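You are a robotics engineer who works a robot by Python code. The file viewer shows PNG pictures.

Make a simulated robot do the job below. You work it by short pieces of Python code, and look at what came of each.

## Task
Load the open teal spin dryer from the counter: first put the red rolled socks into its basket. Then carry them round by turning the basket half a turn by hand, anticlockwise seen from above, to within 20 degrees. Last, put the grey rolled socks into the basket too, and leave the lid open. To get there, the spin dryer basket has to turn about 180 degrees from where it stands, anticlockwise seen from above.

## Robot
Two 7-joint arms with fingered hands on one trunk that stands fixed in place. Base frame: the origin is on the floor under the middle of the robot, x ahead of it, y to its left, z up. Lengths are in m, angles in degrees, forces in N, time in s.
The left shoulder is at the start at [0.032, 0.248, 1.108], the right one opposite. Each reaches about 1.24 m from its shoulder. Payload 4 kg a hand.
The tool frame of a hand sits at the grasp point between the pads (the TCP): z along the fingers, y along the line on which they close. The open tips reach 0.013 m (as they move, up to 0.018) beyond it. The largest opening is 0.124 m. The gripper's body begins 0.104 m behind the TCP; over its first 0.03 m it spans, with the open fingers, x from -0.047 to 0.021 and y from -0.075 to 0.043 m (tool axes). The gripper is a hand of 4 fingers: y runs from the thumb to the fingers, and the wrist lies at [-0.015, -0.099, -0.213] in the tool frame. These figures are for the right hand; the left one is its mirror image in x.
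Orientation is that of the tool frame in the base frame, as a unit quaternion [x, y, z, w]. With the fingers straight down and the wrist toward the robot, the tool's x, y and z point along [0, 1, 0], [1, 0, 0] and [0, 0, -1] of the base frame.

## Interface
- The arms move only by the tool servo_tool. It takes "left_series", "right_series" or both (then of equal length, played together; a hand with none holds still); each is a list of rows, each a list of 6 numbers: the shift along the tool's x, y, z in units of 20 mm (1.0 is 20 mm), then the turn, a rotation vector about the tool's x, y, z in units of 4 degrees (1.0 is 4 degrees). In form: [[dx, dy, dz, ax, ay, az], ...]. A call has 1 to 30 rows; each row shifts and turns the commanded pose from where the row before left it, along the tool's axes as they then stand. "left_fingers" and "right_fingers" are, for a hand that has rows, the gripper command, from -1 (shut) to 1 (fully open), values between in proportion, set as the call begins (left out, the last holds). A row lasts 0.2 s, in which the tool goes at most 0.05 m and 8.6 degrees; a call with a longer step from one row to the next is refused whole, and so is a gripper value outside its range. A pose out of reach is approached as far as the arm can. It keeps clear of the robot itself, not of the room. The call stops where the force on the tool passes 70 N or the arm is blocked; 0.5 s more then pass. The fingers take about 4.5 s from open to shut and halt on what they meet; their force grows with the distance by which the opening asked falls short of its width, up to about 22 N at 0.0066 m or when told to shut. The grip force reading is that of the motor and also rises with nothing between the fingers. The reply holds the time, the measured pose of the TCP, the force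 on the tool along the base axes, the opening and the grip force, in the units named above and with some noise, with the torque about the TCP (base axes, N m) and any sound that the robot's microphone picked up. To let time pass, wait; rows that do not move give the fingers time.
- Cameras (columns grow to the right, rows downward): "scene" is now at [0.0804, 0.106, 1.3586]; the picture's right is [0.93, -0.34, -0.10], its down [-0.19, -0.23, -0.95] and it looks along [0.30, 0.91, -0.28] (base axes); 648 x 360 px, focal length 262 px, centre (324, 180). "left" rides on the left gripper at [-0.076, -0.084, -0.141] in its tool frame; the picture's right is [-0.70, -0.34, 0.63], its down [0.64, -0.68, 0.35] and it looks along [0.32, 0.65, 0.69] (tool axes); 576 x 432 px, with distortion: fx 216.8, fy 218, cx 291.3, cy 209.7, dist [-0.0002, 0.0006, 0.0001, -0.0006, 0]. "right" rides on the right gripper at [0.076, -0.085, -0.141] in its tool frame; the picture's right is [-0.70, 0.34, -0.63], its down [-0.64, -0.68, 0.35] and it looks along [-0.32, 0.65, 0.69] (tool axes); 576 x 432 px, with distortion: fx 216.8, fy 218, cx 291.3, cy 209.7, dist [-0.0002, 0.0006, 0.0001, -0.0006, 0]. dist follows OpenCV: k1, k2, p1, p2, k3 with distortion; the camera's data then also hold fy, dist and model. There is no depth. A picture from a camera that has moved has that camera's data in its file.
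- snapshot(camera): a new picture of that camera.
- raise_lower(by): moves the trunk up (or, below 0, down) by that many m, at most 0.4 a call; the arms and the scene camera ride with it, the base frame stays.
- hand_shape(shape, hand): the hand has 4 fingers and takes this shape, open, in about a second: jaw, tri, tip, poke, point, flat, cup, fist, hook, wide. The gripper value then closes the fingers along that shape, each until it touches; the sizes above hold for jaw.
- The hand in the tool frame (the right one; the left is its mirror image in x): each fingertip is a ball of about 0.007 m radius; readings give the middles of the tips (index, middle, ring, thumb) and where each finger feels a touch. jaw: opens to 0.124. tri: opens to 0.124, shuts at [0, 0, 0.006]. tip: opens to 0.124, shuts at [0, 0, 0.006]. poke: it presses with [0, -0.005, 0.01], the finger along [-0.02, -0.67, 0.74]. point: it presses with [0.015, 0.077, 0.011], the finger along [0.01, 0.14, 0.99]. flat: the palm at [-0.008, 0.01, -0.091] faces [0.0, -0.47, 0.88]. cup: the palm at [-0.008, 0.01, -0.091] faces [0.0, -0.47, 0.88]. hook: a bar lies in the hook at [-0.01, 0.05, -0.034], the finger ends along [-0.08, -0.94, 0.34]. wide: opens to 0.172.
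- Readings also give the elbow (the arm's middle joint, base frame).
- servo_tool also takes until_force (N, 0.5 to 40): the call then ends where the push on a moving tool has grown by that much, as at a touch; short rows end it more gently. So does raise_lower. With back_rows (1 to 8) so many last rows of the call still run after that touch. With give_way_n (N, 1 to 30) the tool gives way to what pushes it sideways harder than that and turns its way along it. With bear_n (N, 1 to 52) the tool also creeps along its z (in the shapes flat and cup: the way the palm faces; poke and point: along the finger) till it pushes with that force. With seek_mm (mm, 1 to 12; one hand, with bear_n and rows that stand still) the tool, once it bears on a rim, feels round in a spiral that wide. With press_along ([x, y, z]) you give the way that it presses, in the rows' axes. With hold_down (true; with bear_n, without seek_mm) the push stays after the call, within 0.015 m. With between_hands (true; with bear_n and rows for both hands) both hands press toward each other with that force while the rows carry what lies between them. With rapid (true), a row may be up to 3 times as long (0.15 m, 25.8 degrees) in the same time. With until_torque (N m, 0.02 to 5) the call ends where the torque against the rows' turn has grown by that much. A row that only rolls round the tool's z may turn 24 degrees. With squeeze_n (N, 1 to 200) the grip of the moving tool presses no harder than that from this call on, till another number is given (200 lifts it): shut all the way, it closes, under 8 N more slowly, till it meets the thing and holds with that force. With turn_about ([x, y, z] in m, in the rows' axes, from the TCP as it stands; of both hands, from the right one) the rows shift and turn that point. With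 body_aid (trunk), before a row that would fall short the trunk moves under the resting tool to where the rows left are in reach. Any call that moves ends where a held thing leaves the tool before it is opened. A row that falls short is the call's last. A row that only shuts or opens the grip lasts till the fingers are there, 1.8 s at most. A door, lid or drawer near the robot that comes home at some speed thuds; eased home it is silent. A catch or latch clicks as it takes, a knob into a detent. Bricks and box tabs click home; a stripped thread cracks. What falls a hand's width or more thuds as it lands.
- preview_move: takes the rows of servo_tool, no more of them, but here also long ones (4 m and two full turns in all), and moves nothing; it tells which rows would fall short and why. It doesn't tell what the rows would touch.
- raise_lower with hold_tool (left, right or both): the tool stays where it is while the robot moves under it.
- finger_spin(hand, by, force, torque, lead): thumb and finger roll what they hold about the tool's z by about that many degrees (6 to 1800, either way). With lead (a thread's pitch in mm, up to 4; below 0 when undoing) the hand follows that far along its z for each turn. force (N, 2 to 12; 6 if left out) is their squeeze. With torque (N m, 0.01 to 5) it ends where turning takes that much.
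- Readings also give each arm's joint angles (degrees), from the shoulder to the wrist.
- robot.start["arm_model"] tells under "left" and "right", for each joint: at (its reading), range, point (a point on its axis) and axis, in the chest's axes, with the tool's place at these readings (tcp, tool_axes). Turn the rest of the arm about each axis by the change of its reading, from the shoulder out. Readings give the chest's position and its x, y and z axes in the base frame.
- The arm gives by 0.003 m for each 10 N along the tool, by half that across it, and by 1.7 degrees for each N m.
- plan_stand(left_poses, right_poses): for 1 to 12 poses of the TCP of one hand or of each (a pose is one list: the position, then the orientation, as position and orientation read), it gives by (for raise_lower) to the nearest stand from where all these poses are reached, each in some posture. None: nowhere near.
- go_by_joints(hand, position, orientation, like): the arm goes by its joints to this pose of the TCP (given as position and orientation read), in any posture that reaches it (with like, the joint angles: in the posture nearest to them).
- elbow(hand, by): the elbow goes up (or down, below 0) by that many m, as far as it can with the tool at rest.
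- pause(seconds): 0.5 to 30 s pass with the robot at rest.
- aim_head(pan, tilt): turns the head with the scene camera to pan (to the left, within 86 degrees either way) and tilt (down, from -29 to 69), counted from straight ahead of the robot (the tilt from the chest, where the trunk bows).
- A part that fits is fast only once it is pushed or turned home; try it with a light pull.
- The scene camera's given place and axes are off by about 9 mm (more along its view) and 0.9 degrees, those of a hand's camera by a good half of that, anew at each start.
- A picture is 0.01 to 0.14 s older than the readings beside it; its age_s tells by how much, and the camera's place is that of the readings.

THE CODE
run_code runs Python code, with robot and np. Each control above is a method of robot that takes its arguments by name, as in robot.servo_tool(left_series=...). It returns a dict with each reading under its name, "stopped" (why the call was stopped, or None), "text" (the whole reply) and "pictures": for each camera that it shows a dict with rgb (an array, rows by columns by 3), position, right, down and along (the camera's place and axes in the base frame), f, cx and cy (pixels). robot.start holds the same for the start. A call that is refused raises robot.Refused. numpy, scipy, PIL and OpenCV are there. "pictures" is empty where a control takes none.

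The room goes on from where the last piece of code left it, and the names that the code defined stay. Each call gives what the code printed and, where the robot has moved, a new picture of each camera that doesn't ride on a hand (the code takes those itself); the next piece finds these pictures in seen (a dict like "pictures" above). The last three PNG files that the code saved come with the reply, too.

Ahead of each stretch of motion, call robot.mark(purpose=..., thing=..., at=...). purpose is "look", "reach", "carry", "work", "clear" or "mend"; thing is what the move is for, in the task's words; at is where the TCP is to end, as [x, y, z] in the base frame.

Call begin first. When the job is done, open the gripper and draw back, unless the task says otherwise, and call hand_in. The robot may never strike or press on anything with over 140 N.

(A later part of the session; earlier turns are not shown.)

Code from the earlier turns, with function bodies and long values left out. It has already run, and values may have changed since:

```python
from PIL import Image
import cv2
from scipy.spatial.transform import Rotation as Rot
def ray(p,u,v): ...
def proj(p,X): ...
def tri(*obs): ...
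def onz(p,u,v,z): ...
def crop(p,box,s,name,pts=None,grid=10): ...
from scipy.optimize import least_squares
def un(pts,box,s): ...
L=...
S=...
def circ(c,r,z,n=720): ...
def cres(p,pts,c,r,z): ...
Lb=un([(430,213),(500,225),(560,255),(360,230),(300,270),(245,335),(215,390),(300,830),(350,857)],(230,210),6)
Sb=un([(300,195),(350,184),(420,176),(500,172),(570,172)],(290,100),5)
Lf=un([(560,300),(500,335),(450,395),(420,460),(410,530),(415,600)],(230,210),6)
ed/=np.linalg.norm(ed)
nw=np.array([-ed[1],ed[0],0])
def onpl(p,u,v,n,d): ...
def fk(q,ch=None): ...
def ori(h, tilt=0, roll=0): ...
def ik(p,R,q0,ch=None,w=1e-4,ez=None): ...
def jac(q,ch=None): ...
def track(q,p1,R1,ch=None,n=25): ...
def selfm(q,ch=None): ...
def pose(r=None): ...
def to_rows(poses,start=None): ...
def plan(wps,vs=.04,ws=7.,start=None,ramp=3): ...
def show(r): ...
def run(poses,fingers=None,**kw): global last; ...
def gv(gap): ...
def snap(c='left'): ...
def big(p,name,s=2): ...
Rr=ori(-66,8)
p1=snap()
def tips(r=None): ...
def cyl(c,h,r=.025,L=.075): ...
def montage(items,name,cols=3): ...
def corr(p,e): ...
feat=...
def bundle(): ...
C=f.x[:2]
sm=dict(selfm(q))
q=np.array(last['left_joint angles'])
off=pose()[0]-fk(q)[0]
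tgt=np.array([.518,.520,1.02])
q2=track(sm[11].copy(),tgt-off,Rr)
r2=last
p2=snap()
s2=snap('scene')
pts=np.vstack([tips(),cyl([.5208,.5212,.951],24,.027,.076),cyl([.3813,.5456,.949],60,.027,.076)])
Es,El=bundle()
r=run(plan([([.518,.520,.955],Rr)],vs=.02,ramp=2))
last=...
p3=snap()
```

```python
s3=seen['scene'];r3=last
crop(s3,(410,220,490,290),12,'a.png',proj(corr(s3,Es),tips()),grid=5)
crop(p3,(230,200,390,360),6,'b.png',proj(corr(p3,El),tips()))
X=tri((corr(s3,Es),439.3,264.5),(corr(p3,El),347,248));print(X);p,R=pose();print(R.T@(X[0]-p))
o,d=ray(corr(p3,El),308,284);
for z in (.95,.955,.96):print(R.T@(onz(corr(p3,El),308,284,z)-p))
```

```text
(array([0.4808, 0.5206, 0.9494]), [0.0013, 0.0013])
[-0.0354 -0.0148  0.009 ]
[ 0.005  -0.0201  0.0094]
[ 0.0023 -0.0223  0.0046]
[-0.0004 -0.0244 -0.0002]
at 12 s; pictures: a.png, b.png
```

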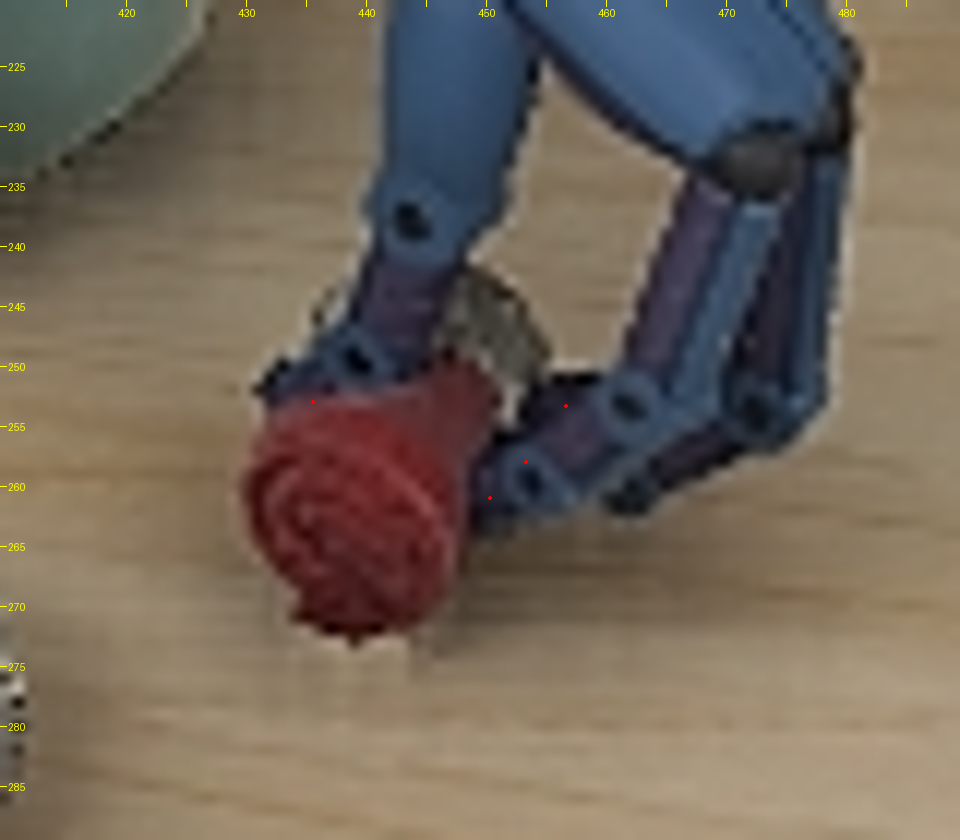

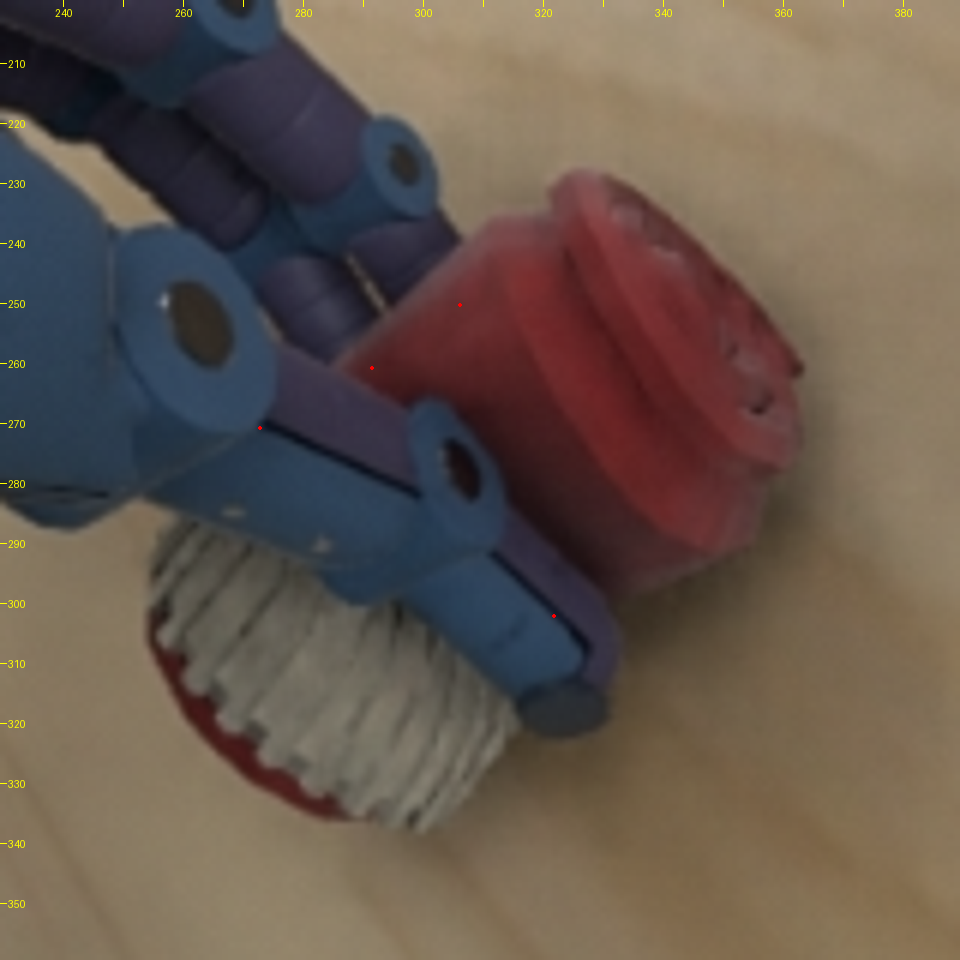

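```python
a=corr(p0_left,El);b=corr(p0_scene,Es)
def plane(p,u1,u2):
    o,d1=ray(p,*u1);o,d2=ray(p,*u2);n=np.cross(d1,d2);n/=np.linalg.norm(n);return n,n@o
n,d=plane(a,(209,3),(135,155))
for uv in [(323.5,13.5),(340,9.5),(374,1.5)]:
    x=onpl(b,*uv,n,d);print('cab edge',x,x@nw-np.r_[C,0]@nw,x@ed-np.r_[C,0]@ed)
robot.mark(purpose='carry',thing='red rolled socks',at=[.496,.875,1.085])
r=run(plan([([.518,.521,1.01],ori(-63,8))],vs=.02,ramp=2))
p4=snap();s4=snap('scene')
montage([(p3,(230,200,390,360),4,None),(p4,(230,200,390,360),4,None),(s4,(410,190,490,270),8,None)],'a.png',3)
print(r['left_fingertips'])
```

```text
cab edge [0.4208 0.9641 1.6225] 0.023057854039723935 -0.15612796256738085
cab edge [0.4613 0.9264 1.6219] 0.025529655263551332 -0.10083766208637165
cab edge [0.5392 0.8559 1.6205] 0.03170726482156638 0.0040418415214859005
t 13.3 stop None pos [0.5163, 0.5202, 1.0095] F [-0.3, 0.6, -1.3] T [0.01, 0.01, 0.01] gap 0.0244 grip 11.8 
  q [11.5, 119.1, -10.2, 116.8, 139.0, -54.8, -54.8] elbow [0.0449, 0.7048, 1.356] {}
[[-0.0089, -0.0009, 0.0054], [0.0088, 0.0018, 0.0059], [0.0262, 0.0033, 0.0003], [0.0004, -0.0386, 0.0063]]
at 14 s; pictures: scene, t.png, a.png
```

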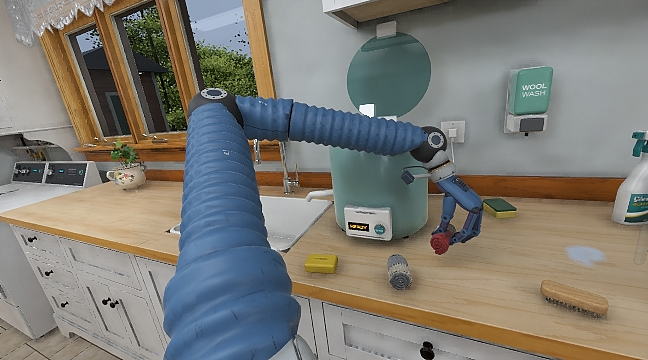

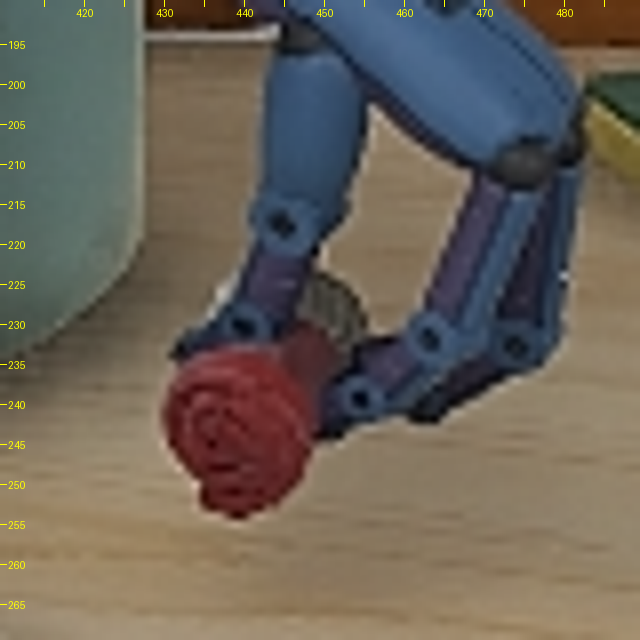

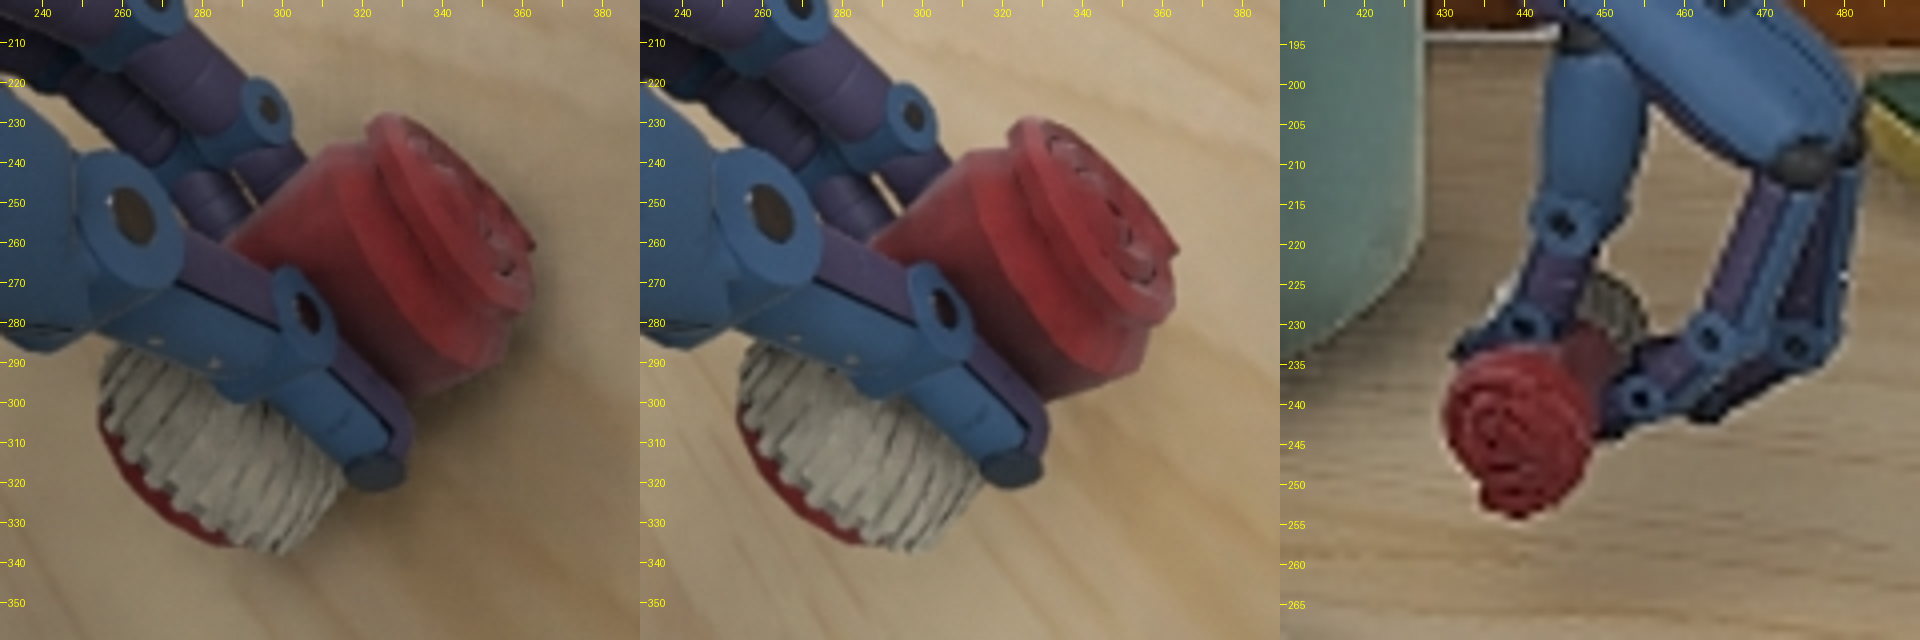

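```python
ZT=1.244;ZR=1.219;ZF=1.053;RB=.123;ZC=.925
def boxd(x,lo,hi):
    x=np.array(x);d=np.maximum(np.array(lo)-x,x-np.array(hi));return np.linalg.norm(np.maximum(d,0))+min(d.max(),0)
def sdf(X):
    d=X-np.r_[C,0];r=np.linalg.norm(d[:2]);n=d@nw;e=d@ed;z=X[2]
    return {'shell':boxd([r,z],[.138,ZC],[.16,ZT]),'basket':boxd([r,z],[RB,ZC],[.14,ZR]),'floor':boxd([r,z],[-1,ZC],[.14,ZF]),'lid':boxd([n,e,z],[.14,-.15,ZT],[.3,.15,1.6]),'cab':boxd([n,e,z],[.0,-.16,1.62],[.4,1,2.5]),'panel':boxd([n,e,z],[-.185,-.065,ZC],[-.14,.065,1.07]),'counter':boxd([n,z],[-.39,0],[.4,ZC])}
HS={'cam':([-.076,-.084,-.141],.02),'cuff':([.015,-.045,-.14],.042),'cuff2':([.015,-.07,-.175],.04),'wrist':([.015,-.099,-.213],.047),'palm':([.01,.02,-.09],.035)}
JAW=dict(HS,sock1=([-.015,-.02,.009],.03),sock2=([.02,-.02,.009],.03),thumb=([0,-.055,0],.012),kn=([.03,.062,-.02],.012),kn2=([-.012,.062,-.02],.012))
def clear(poses,S,q=None,skip=()):
    best={};q=np.array(last['left_joint angles']) if q is None else q.copy();qs=[]
    for p,R in poses:
        q=track(q,p-off,R,n=3);P=fk(q)[2];qs.append(q)
        items=[(k,p+R@np.array(c),r) for k,(c,r) in S.items()]+[('fore',P[5]+off+s*(P[3]-P[5]-off),.05) for s in np.linspace(.15,1,10)]
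        for k,X,r in items:
            for o,d in sdf(X).items():
                if o not in best or d-r<best[o][0]:best[o]=(round(float(d-r),3),k)
    qs=np.array(qs);print(best,'\n qmin',qs.min(0).round(0),'qmax',qs.max(0).round(0),'end elbow',P[3]);return q
Rp=ori(-30,14)
pl=plan([([.512,.545,1.20],ori(-48,10)),([.508,.66,1.305],ori(-36,12)),([.503,.865,1.295],Rp)],vs=.035)
q=clear(pl,JAW);print(len(pl))
pl2=plan([([.503,.876,1.085],Rp)],start=pl[-1]);clear(pl2,JAW,q)
print(robot.preview_move(left_series=to_rows(pl+pl2))['text'])
```

```text
{'shell': (0.022, 'sock2'), 'basket': (0.051, 'sock2'), 'floor': (0.116, 'sock2'), 'lid': (0.069, 'kn'), 'cab': (0.044, 'wrist'), 'panel': (0.098, 'thumb'), 'counter': (0.059, 'sock1')} 
 qmin [  7. 120. -10.  64. 140. -87. -55.] qmax [ 18. 134.  -6. 117. 151. -55. -42.] end elbow [0.0606 0.6603 1.4239]
19
{'shell': (0.028, 'cam'), 'basket': (0.02, 'cam'), 'floor': (-0.002, 'sock1'), 'lid': (0.067, 'cuff'), 'cab': (0.059, 'wrist'), 'panel': (0.11, 'sock1'), 'counter': (0.126, 'sock1')} 
 qmin [  8. 119. -23.  65. 139. -86. -55.] qmax [ 15. 128. -10.  79. 146. -70. -54.] end elbow [0.0289 0.7092 1.349 ]
every row is in reach
left fingertips at the last pose, as now bent (base frame): [[0.497, 0.869, 1.082], [0.508, 0.883, 1.08], [0.519, 0.897, 1.085], [0.469, 0.895, 1.09]]
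at 17 s; pictures: scene
```

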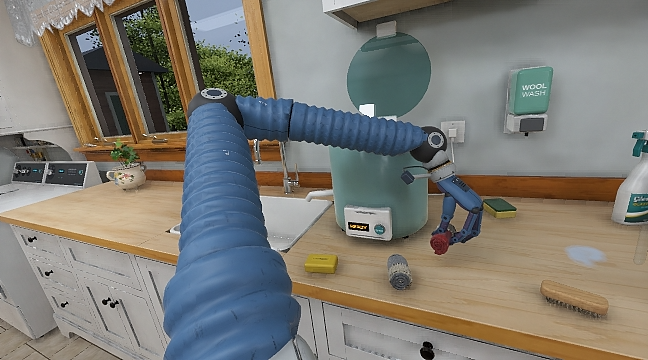

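```python
pl=plan([([.512,.545,1.21],ori(-48,10)),([.508,.66,1.315],ori(-36,12)),([.503,.868,1.295],Rp)],vs=.035)
r=run(pl);r5=last
p5=snap();s5=snap('scene')
pts=np.vstack([circ(C,.142,ZT,120),circ(C,.124,ZR,120),circ(C,.123,ZF,120)])
crop(p5,(150,80,576,432),3,'a.png',proj(corr(p5,El),pts))
```

```text
t 23.4 stop None pos [0.5019, 0.867, 1.2957] F [0.6, 0.4, -0.7] T [-0.01, -0.02, -0.03] gap 0.0236 grip 12.3 
  q [8.3, 123.1, -1.1, 63.6, 137.6, -90.7, -50.9] elbow [0.059, 0.683, 1.3903] {}
at 24 s; pictures: scene, a.png
```

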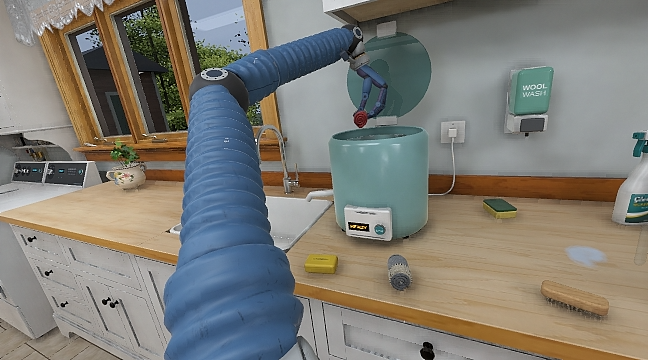

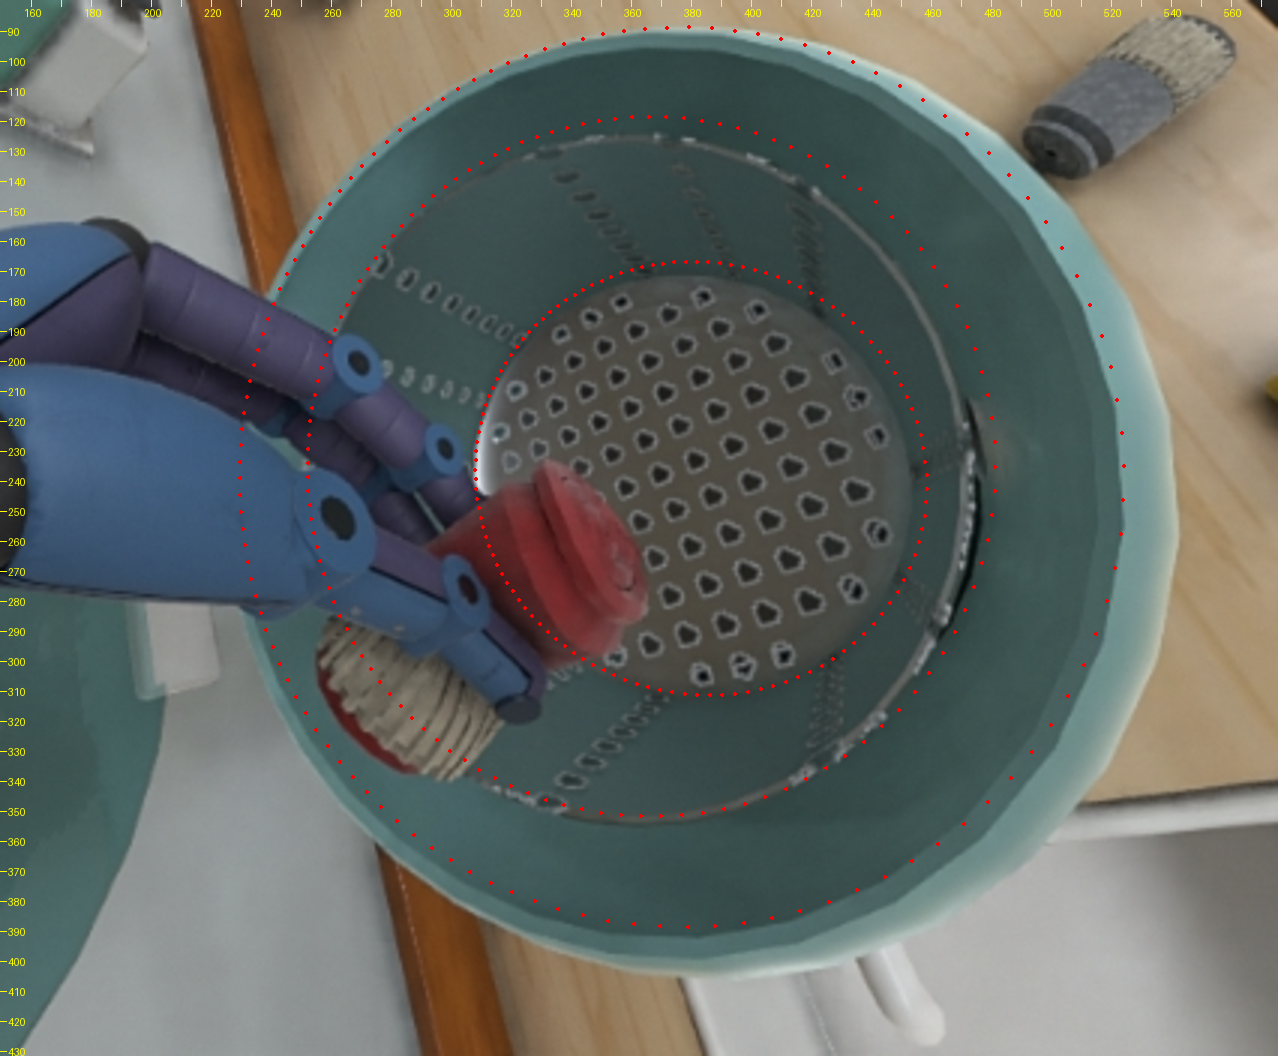

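```python
L5=un([(690,47),(580,55),(470,95),(380,160),(300,270),(800,60),(900,105),(1010,210),(1080,330),(1118,450),(1122,550),(1100,670),(1050,775),(980,860),(890,920),(800,950),(690,960),(570,945),(470,905),(380,840),(300,745)],(150,80),3)
B5=un([(660,138),(580,142),(480,175),(400,240),(350,300),(760,160),(850,222),(915,305),(955,400),(968,490),(955,580),(915,670),(850,745),(760,798),(650,821),(560,811),(490,788)],(150,80),3)
F5=un([(690,276),(620,283),(545,330),(500,385),(476,450),(770,290),(850,345),(895,410),(915,480),(905,560),(865,630),(800,678),(720,697),(650,690)],(150,80),3)
a=corr(p0_left,El);b=corr(p0_scene,Es);c=corr(p5,El)
def cr(p,pts,cc,r,z):
    out=[]
    for uv in pts:
        X=onz(p,*uv,z);d=X[:2]-cc;n=np.linalg.norm(d)
        g=np.array([np.linalg.norm(onz(p,uv[0]+.1,uv[1],z)[:2]-cc)-n,np.linalg.norm(onz(p,uv[0],uv[1]+.1,z)[:2]-cc)-n])*10
        out.append((n-r)/np.linalg.norm(g))
    return out
for nm,A,B,Sx,x0 in [('lip',L,L5,S,[.142,1.244]),('rim',Lb,B5,Sb,[.124,1.219]),('floor',Lf,F5,[],[.123,1.053])]:
    f=least_squares(lambda x:cr(a,A,x[:2],*x[2:])+cr(c,B,x[:2],*x[2:])+(cres(b,Sx,x[:2],*x[2:]) if Sx else []),np.r_[C,x0],diff_step=1e-4);print(nm,f.x,np.std(f.fun))
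f=least_squares(lambda x:cr(a,L,x[:2],*x[2:4])+cr(c,L5,x[:2],*x[2:4])+cres(b,S,x[:2],*x[2:4])+cr(a,Lb,x[:2],*x[4:6])+cr(c,B5,x[:2],*x[4:6])+cres(b,Sb,x[:2],*x[4:6])+cr(a,Lf,x[:2],*x[6:8])+cr(c,F5,x[:2],*x[6:8]),np.r_[C,.142,1.244,.124,1.219,.123,1.053],diff_step=1e-4);print(f.x,np.std(f.fun))
print(tri((c,525,112),(corr(p1,El),497,276),(b,399,271.5)))
```

```text
lip [0.514  0.8446 0.1457 1.2408] 1.4972576866570786
rim [0.5179 0.843  0.1247 1.2143] 0.7617809261518923
floor [0.516  0.8425 0.1231 1.0438] 0.46629875443778873
[0.5153 0.8438 0.1469 1.2401 0.1222 1.2182 0.1227 1.0455] 1.4243287693029612
(array([0.3798, 0.5445, 0.9502]), [0.0029, 0.0022, 0.0019])
at 24 s; pictures: none, as the robot has not moved
```

```python
C=np.array([.516,.843]);ZT=1.241;ZR=1.217;ZF=1.045;RB=.122
PXY=C+[-.011,.039]
r=run(plan([([*PXY,1.22],Rp),([*PXY,1.097],Rp)],vs=.028))
if not r['stopped'] and np.linalg.norm(r['left_ft_force'])<3:
    r=run(plan([([*PXY,1.072],Rp)],vs=.005,ramp=1),until_force=2.5)
print(r['left_fingertips'])
p6=snap();big(p6,'l.png')
```

```text
t 27.1 stop stopped in row 1 (left hand): the held thing left the tool; the commanded pose is now the measured one pos [0.5033, 0.8703, 1.2897] F [0.5, 0.0, 0.1] T [0.0, 0.01, -0.03] gap 0.004 grip 0.0 
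  q [8.4, 122.7, -1.2, 63.9, 137.1, -90.4, -51.0] elbow [0.057, 0.6875, 1.3878] {}
[[-0.0089, 0.0031, 0.0041], [0.0084, 0.0025, 0.0044], [0.0246, 0.0044, -0.0001], [0.0005, -0.0145, 0.0066]]
at 27 s; pictures: scene, l.png
```

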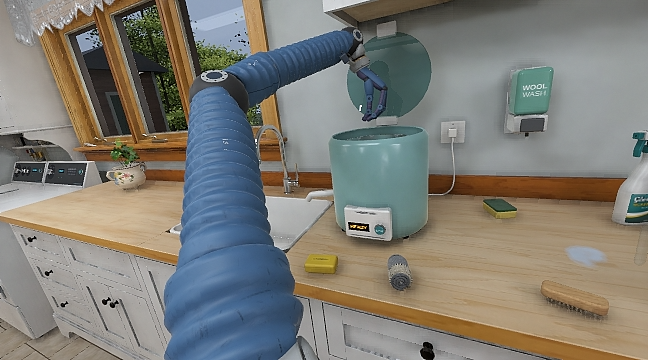

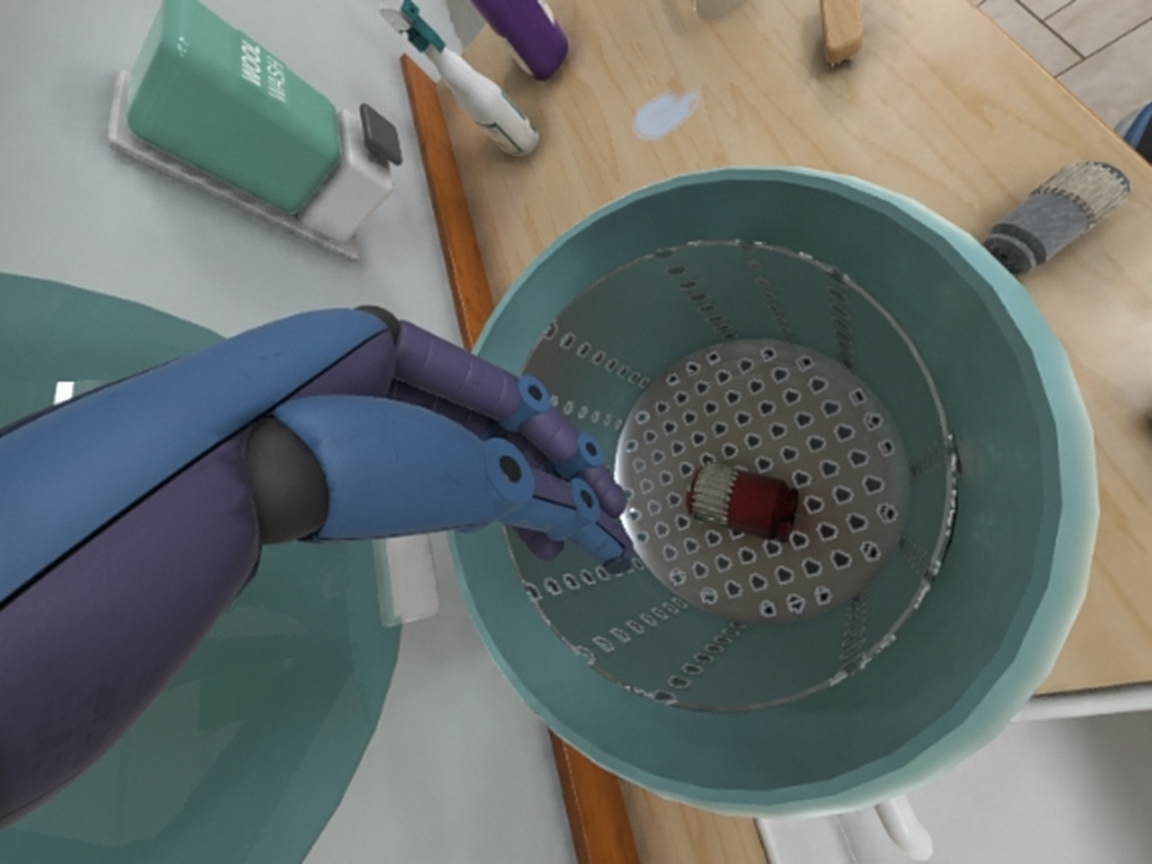

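```python
print(last['text'][:400])
r6=last
def ortho(p,z,c=None,half=.14,n=840):
    c=C if c is None else c
    xs=np.linspace(-half,half,n);X,Y=np.meshgrid(c[0]+xs,c[1]-xs)
    uv=proj(corr(p,El),np.c_[X.ravel(),Y.ravel(),np.full(n*n,z)]).reshape(n,n,2).astype(np.float32)
    im=cv2.remap(np.ascontiguousarray(p['rgb']),uv[...,0],uv[...,1],cv2.INTER_CUBIC)
    cv2.drawMarker(im,(n//2,n//2),(255,255,0),cv2.MARKER_CROSS,14,1);return im
Image.fromarray(np.hstack([ortho(p5,ZF),ortho(p6,ZF)])).save('a.png')
Image.fromarray(ortho(p6,ZF+.026)).save('b.png')
```

```text
time_s: 27.1
left_position: [0.5033, 0.8703, 1.2897]
left_orientation: [0.859, 0.497, -0.062, -0.109]
left_ft_force: [0.5, 0.0, 0.1]
left_wrist_torque: [0.0, 0.01, -0.03]
left_finger_gap: 0.004
left_grip_force: 0.0
left_shape: jaw
left_fingertips: [[-0.0089, 0.0031, 0.0041], [0.0084, 0.0025, 0.0044], [0.0246, 0.0044, -0.0001], [0.0005, -0.0145, 0.0066]]
left_joint angles: [8.4, 122.7, -1.2, 63.9,
at 27 s; pictures: a.png, b.png
```

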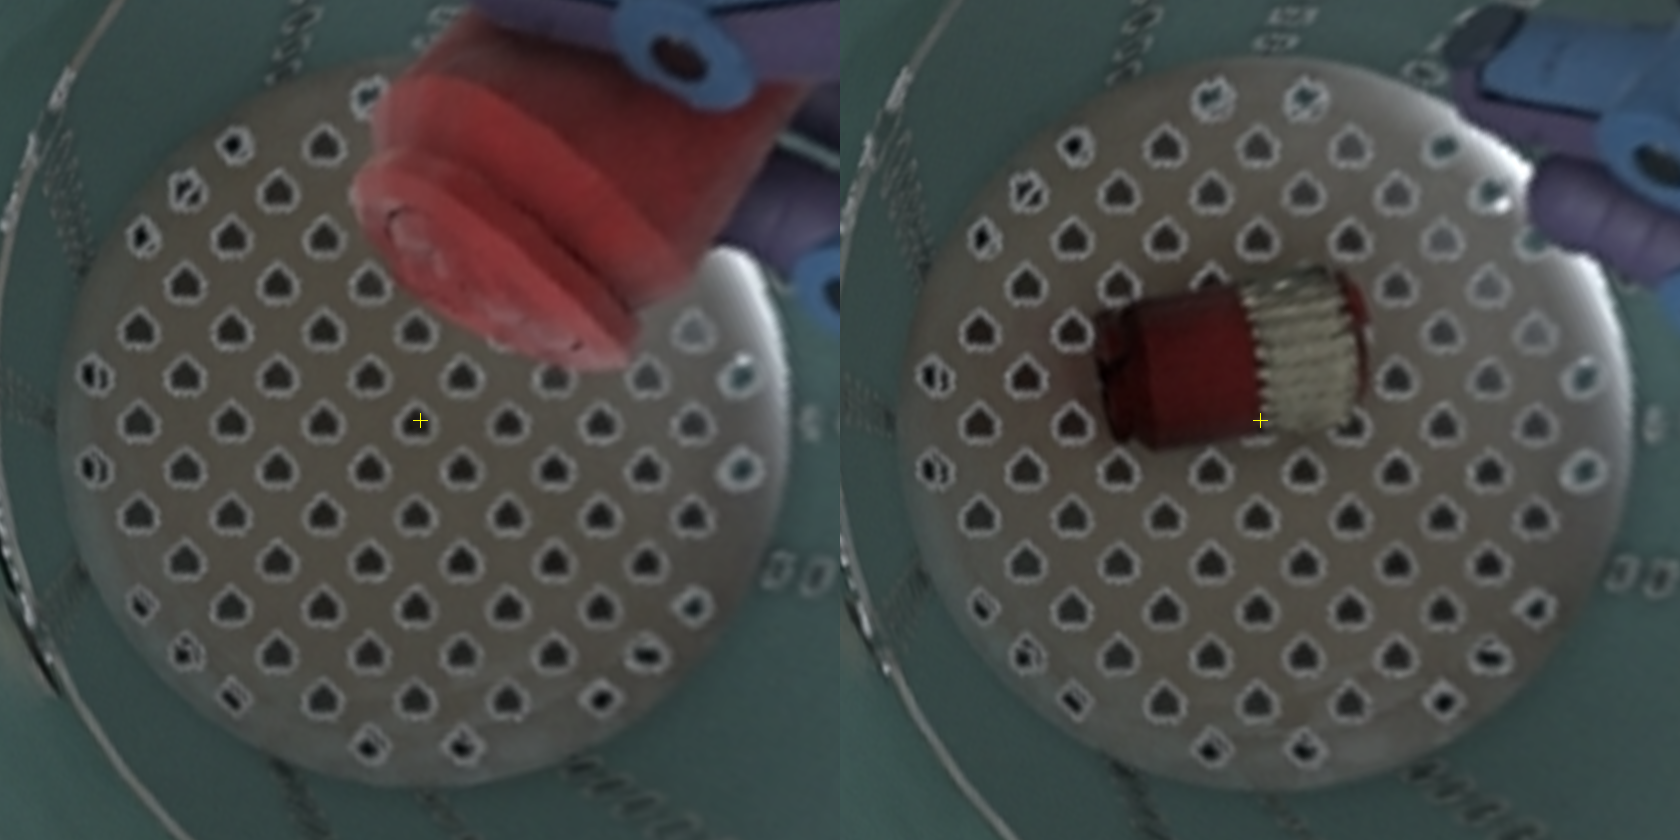

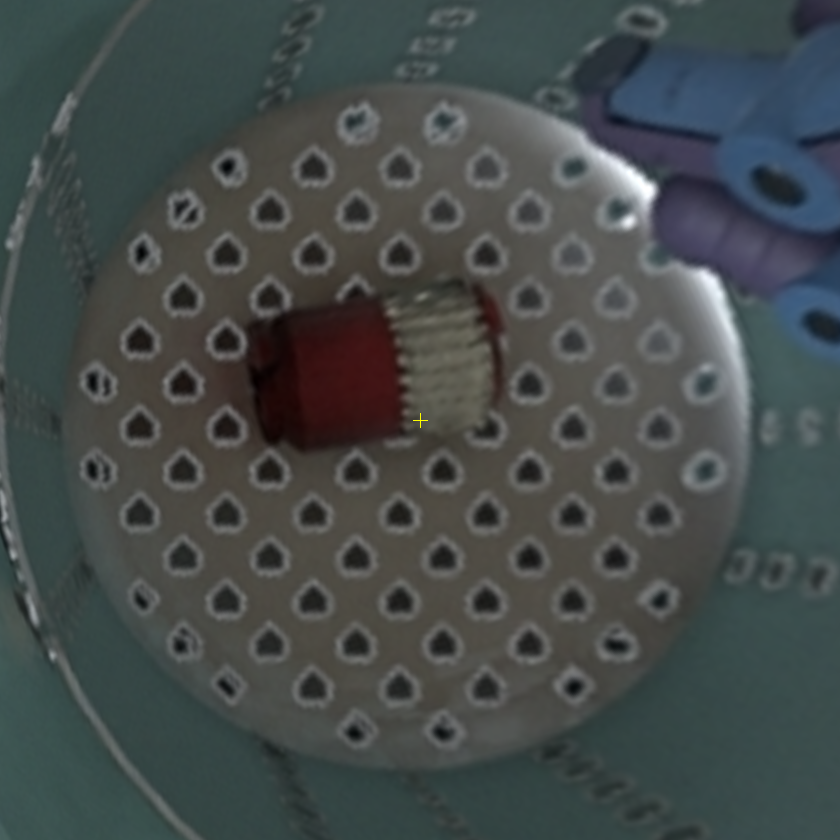

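```python
from PIL import ImageDraw
HS={'cam':([-.079,-.090,-.148],.019),'cuff':([.015,-.048,-.145],.038),'cuff2':([.015,-.07,-.175],.038),'wrist':([.015,-.099,-.213],.045),'palm':([.01,.02,-.09],.035)}
def ov(s,r,box,sc,name):
    crop(s,box,sc,name,grid=0);im=Image.open(name);d=ImageDraw.Draw(im);p,R=pose(r);cs=corr(s,Es)
    for k,(c,rad) in HS.items():
        X=p+R@np.array(c);u,v=proj(cs,X)[0];rr=rad*cs['f']/((X-cs['position'])@cs['along'])*sc
        x=(u-box[0]+.5)*sc;y=(v-box[1]+.5)*sc;d.ellipse([x-rr,y-rr,x+rr,y+rr],outline='red')
    im.save(name)
ov(s2,r2,(370,110,520,260),6,'a.png')
OPEN=dict(HS,thumb=([0,-.06,.003],.008),ti=([-.008,.06,.005],.007),tm=([.009,.06,.005],.007),tr=([.026,.061,0],.007),kn=([.036,.073,-.025],.01),kn2=([-.012,.073,-.025],.01))
S0=np.array([.5013,.8607])
def quick(p,R,S):
    best={}
    for k,(c,r) in S.items():
        d=sdf(p+R@np.array(c));best[k]=round(float(min(d['shell'],d['basket'])-r),3)
    return best
for t in (4,8,12):
    for ro in (-6,0,6):
        print(t,ro,quick(np.r_[S0,1.07],ori(8,t,ro),OPEN))
print(ori(8,8,6)@[0,0,-1])
for t in (8,):
    for ro in (-8,0,8):
        print('place',t,ro,quick(np.r_[C+[-.012,.06],1.07],ori(8,t,ro),OPEN))
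```

```text
4 -6 {'cam': 0.007, 'cuff': 0.014, 'cuff2': 0.008, 'wrist': 0.008, 'palm': 0.046, 'thumb': 0.039, 'ti': 0.066, 'tm': 0.06, 'tr': 0.048, 'kn': 0.027, 'kn2': 0.049}
4 0 {'cam': -0.004, 'cuff': 0.023, 'cuff2': 0.017, 'wrist': 0.015, 'palm': 0.054, 'thumb': 0.039, 'ti': 0.066, 'tm': 0.06, 'tr': 0.048, 'kn': 0.028, 'kn2': 0.049}
4 6 {'cam': -0.016, 'cuff': 0.031, 'cuff2': 0.022, 'wrist': 0.019, 'palm': 0.062, 'thumb': 0.039, 'ti': 0.066, 'tm': 0.059, 'tr': 0.048, 'kn': 0.03, 'kn2': 0.049}
8 -6 {'cam': 0.018, 'cuff': 0.02, 'cuff2': 0.017, 'wrist': 0.019, 'palm': 0.043, 'thumb': 0.04, 'ti': 0.067, 'tm': 0.061, 'tr': 0.049, 'kn': 0.026, 'kn2': 0.047}
8 0 {'cam': 0.006, 'cuff': 0.032, 'cuff2': 0.028, 'wrist': 0.029, 'palm': 0.051, 'thumb': 0.039, 'ti': 0.067, 'tm': 0.06, 'tr': 0.049, 'kn': 0.027, 'kn2': 0.048}
8 6 {'cam': -0.007, 'cuff': 0.04, 'cuff2': 0.035, 'wrist': 0.033, 'palm': 0.058, 'thumb': 0.039, 'ti': 0.067, 'tm': 0.06, 'tr': 0.048, 'kn': 0.029, 'kn2': 0.048}
12 -6 {'cam': 0.029, 'cuff': 0.026, 'cuff2': 0.026, 'wrist': 0.031, 'palm': 0.04, 'thumb': 0.04, 'ti': 0.068, 'tm': 0.062, 'tr': 0.05, 'kn': 0.026, 'kn2': 0.046}
12 0 {'cam': 0.016, 'cuff': 0.039, 'cuff2': 0.038, 'wrist': 0.042, 'palm': 0.048, 'thumb': 0.04, 'ti': 0.068, 'tm': 0.061, 'tr': 0.049, 'kn': 0.027, 'kn2': 0.047}
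12 6 {'cam': 0.001, 'cuff': 0.05, 'cuff2': 0.047, 'wrist': 0.048, 'palm': 0.054, 'thumb': 0.04, 'ti': 0.068, 'tm': 0.061, 'tr': 0.049, 'kn': 0.028, 'kn2': 0.048}
[ 0.1516 -0.0842  0.9848]
place 8 -8 {'cam': 0.037, 'cuff': -0.017, 'cuff2': -0.01, 'wrist': 0.006, 'palm': -0.001, 'thumb': 0.026, 'ti': 0.039, 'tm': 0.027, 'tr': 0.011, 'kn': -0.011, 'kn2': 0.022}
place 8 0 {'cam': 0.03, 'cuff': 0.002, 'cuff2': 0.01, 'wrist': 0.018, 'palm': 0.01, 'thumb': 0.026, 'ti': 0.038, 'tm': 0.026, 'tr': 0.011, 'kn': -0.009, 'kn2': 0.025}
place 8 8 {'cam': 0.02, 'cuff': 0.02, 'cuff2': 0.025, 'wrist': 0.03, 'palm': 0.022, 'thumb': 0.026, 'ti': 0.038, 'tm': 0.025, 'tr': 0.011, 'kn': -0.006, 'kn2': 0.027}
at 27 s; pictures: a.png
```

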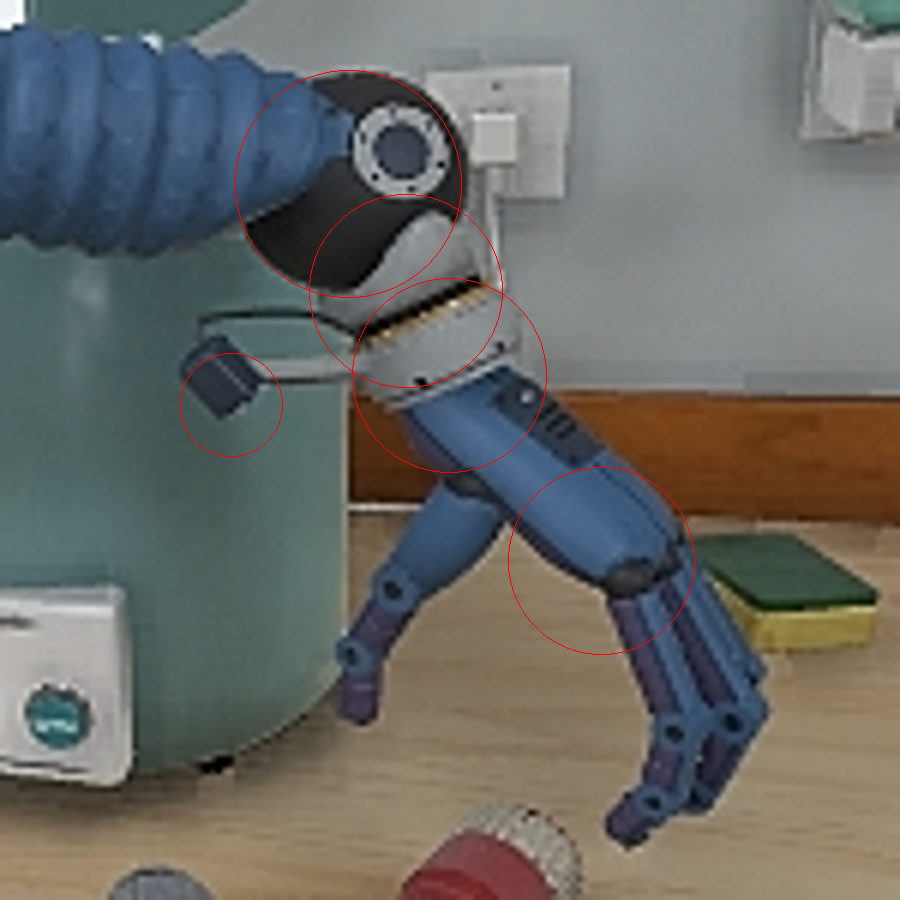

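```python
HS['cam']=([-.082,-.095,-.156],.018);OPEN.update(HS);JAW.update(HS)
Rk=ori(8,10,-8)
pl=plan([([*S0,1.22],Rk),([*S0,1.125],Rk)],vs=.016,ws=4.5)
q=clear(pl+plan([([*S0,1.075],Rk)],start=pl[-1]),OPEN);print(len(pl))
robot.mark(purpose='mend',thing='red rolled socks',at=[*S0,1.075])
r=run(pl,fingers=gv(.106));r7=last
p7=snap();s7=snap('scene')
Image.fromarray(np.hstack([ortho(p7,ZF),ortho(p7,ZF+.026)])).save('a.png')
big(p7,'l.png');crop(s7,(290,40,450,160),6,'b.png')
```

```text
{'shell': (0.013, 'fore'), 'basket': (0.02, 'cuff'), 'floor': (0.006, 'tm'), 'lid': (0.046, 'kn'), 'cab': (0.056, 'wrist'), 'panel': (0.087, 'thumb'), 'counter': (0.126, 'tm')} 
 qmin [  8. 119. -31.  64. 130. -90. -50.] qmax [ 25. 123.  -2.  86. 137. -58. -11.] end elbow [-0.0161  0.7128  1.3372]
17
t 31.4 stop None pos [0.5011, 0.861, 1.1246] F [-0.2, -1.1, 0.1] T [0.0, 0.03, 0.03] gap 0.1063 grip 0.0 
  q [24.4, 120.2, -26.6, 83.5, 131.7, -62.8, -11.2] elbow [-0.0127, 0.7073, 1.355] {}
at 31 s; pictures: scene, a.png, l.png, b.png
```

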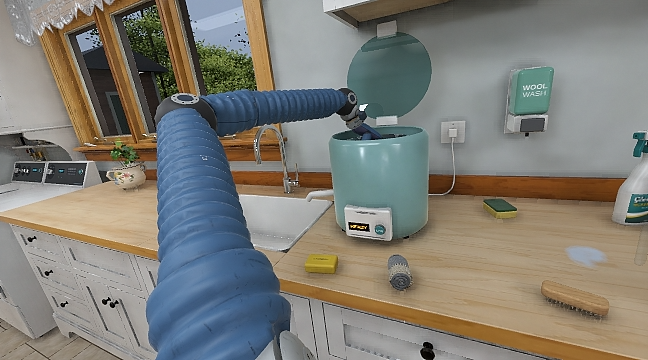

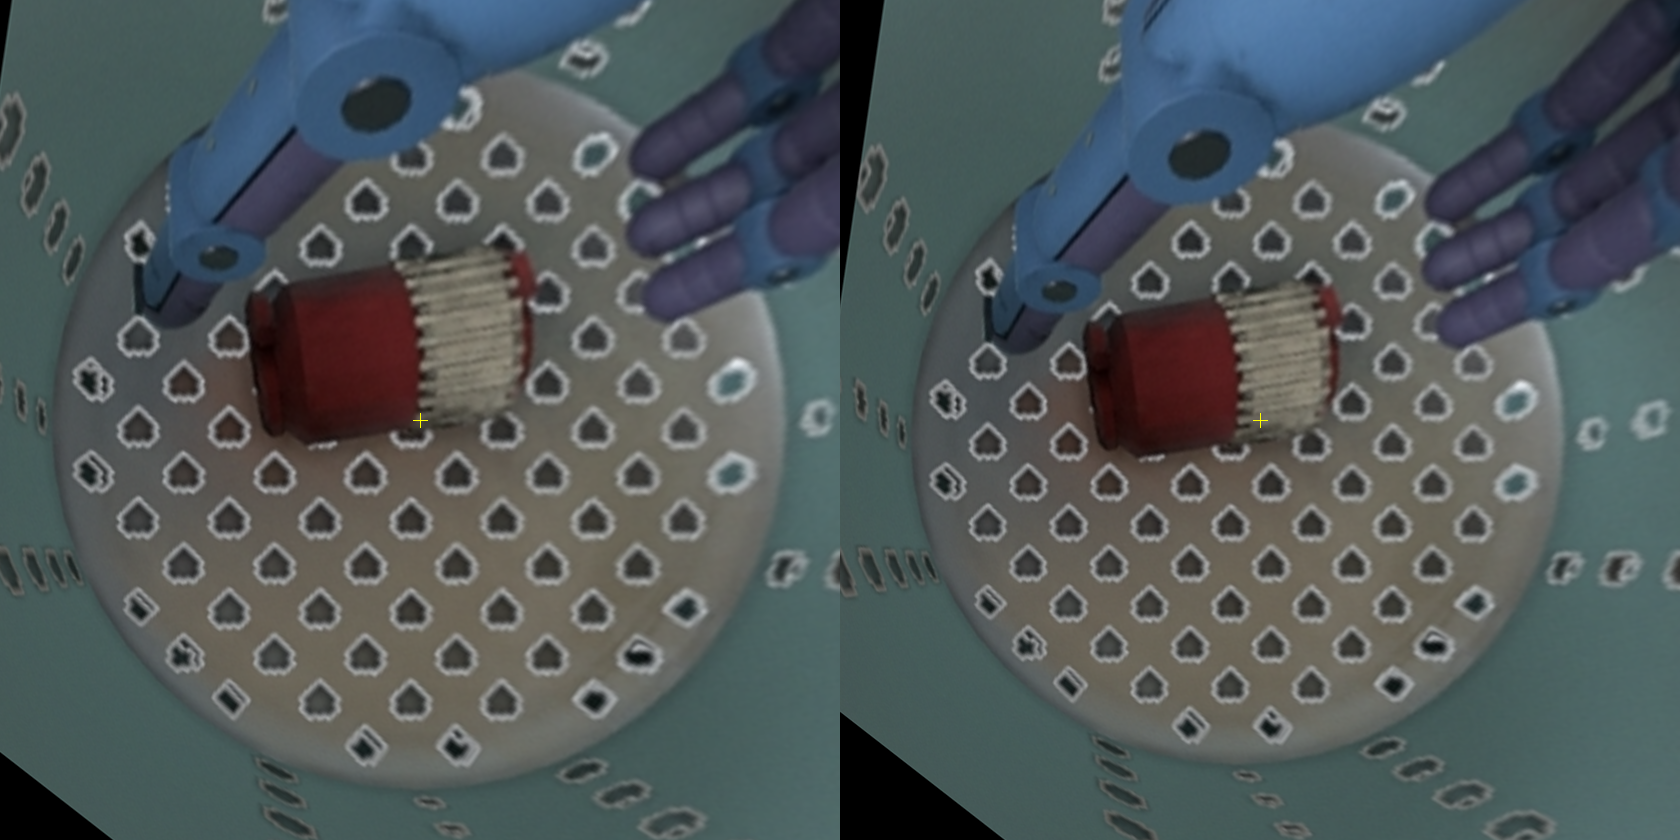

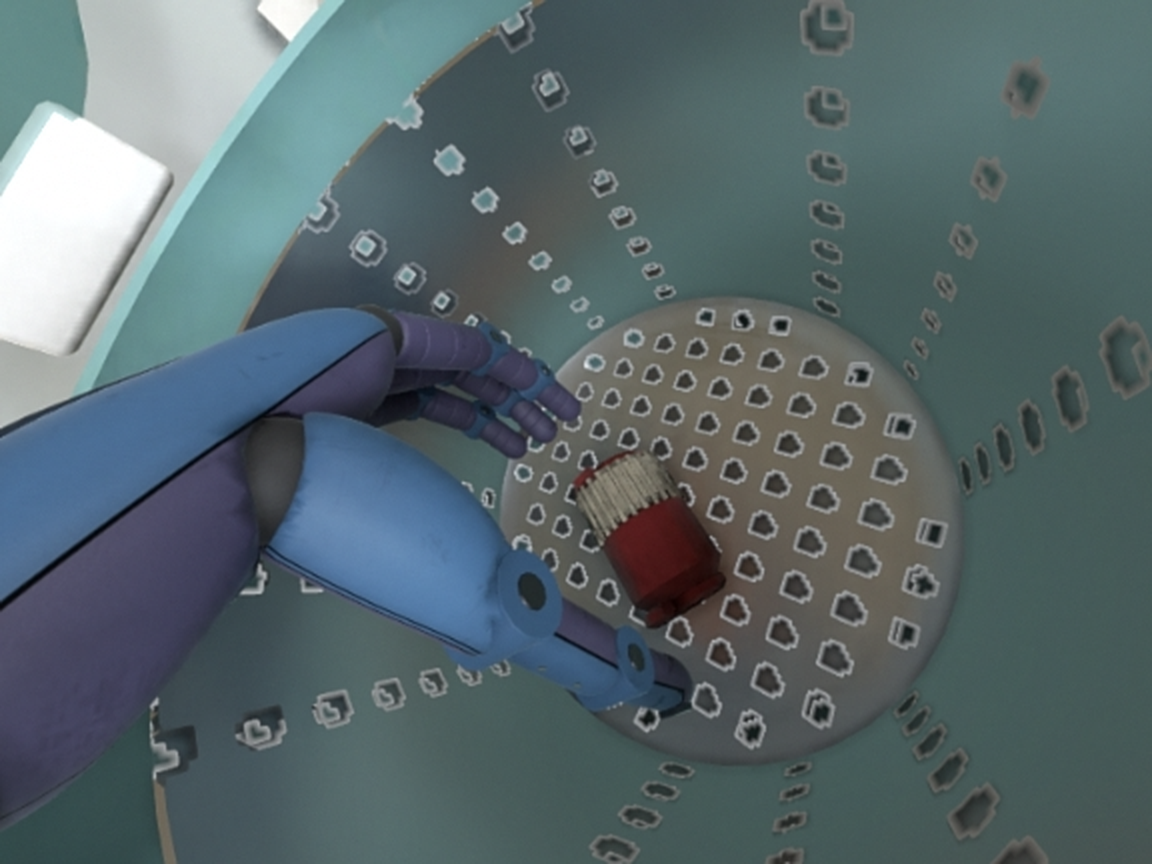

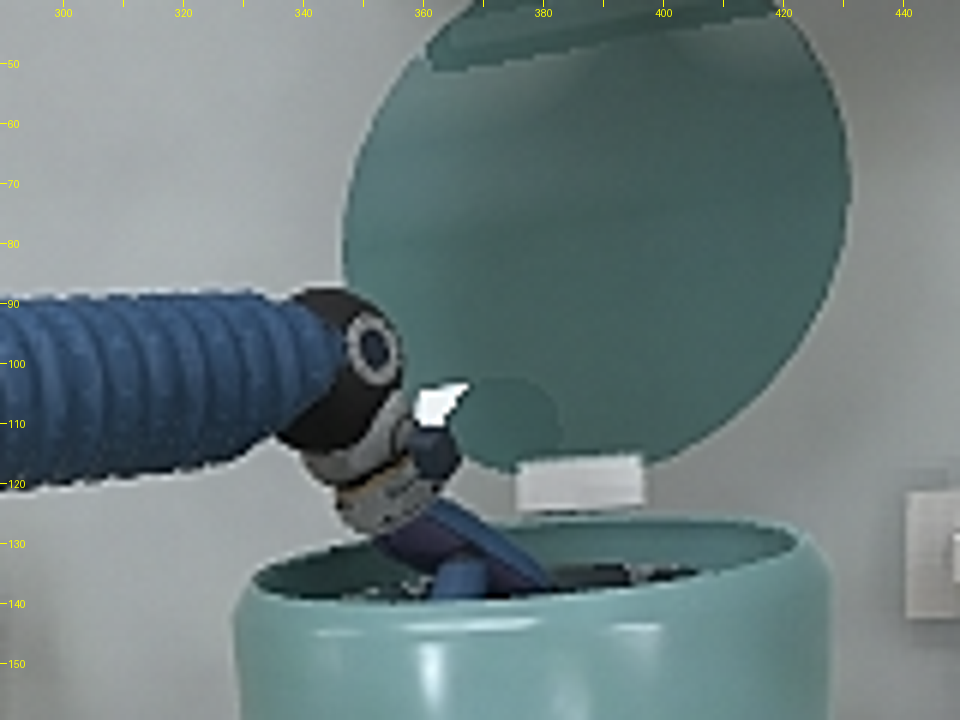

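```python
S0=np.array([.502,.861]);C=np.array([.516,.842]);ZF=1.038
r=run(plan([([*S0,1.072],Rk)],vs=.012,ramp=2))
if not r['stopped'] and np.linalg.norm(r['left_ft_force'])<3:
    last=robot.servo_tool(left_series=[[0]*6],left_fingers=gv(.066),squeeze_n=8);show(last);print(last['left_fingertips'])
p8=snap();s8=snap('scene');big(p8,'l.png');crop(s8,(290,60,450,160),6,'b.png')
```

```text
t 33.0 stop None pos [0.5002, 0.8607, 1.0709] F [0.1, 0.6, -0.4] T [0.03, -0.01, -0.02] gap 0.1063 grip 0.0 
  q [25.7, 118.9, -31.2, 86.7, 129.9, -57.7, -10.5] elbow [-0.019, 0.7126, 1.3404] {}
t 34.7 stop None pos [0.5009, 0.8599, 1.0734] F [0.7, 0.2, 2.0] T [0.01, 0.03, 0.01] gap 0.0652 grip 5.5 
  q [25.6, 118.9, -31.1, 86.6, 129.9, -57.8, -10.5] elbow [-0.019, 0.7126, 1.3404] {}
[[-0.0073, 0.0349, 0.0062], [0.009, 0.0358, 0.0056], [0.0257, 0.0336, -0.0001], [0.0004, -0.0421, 0.0063]]
at 35 s; pictures: scene, l.png, b.png
```

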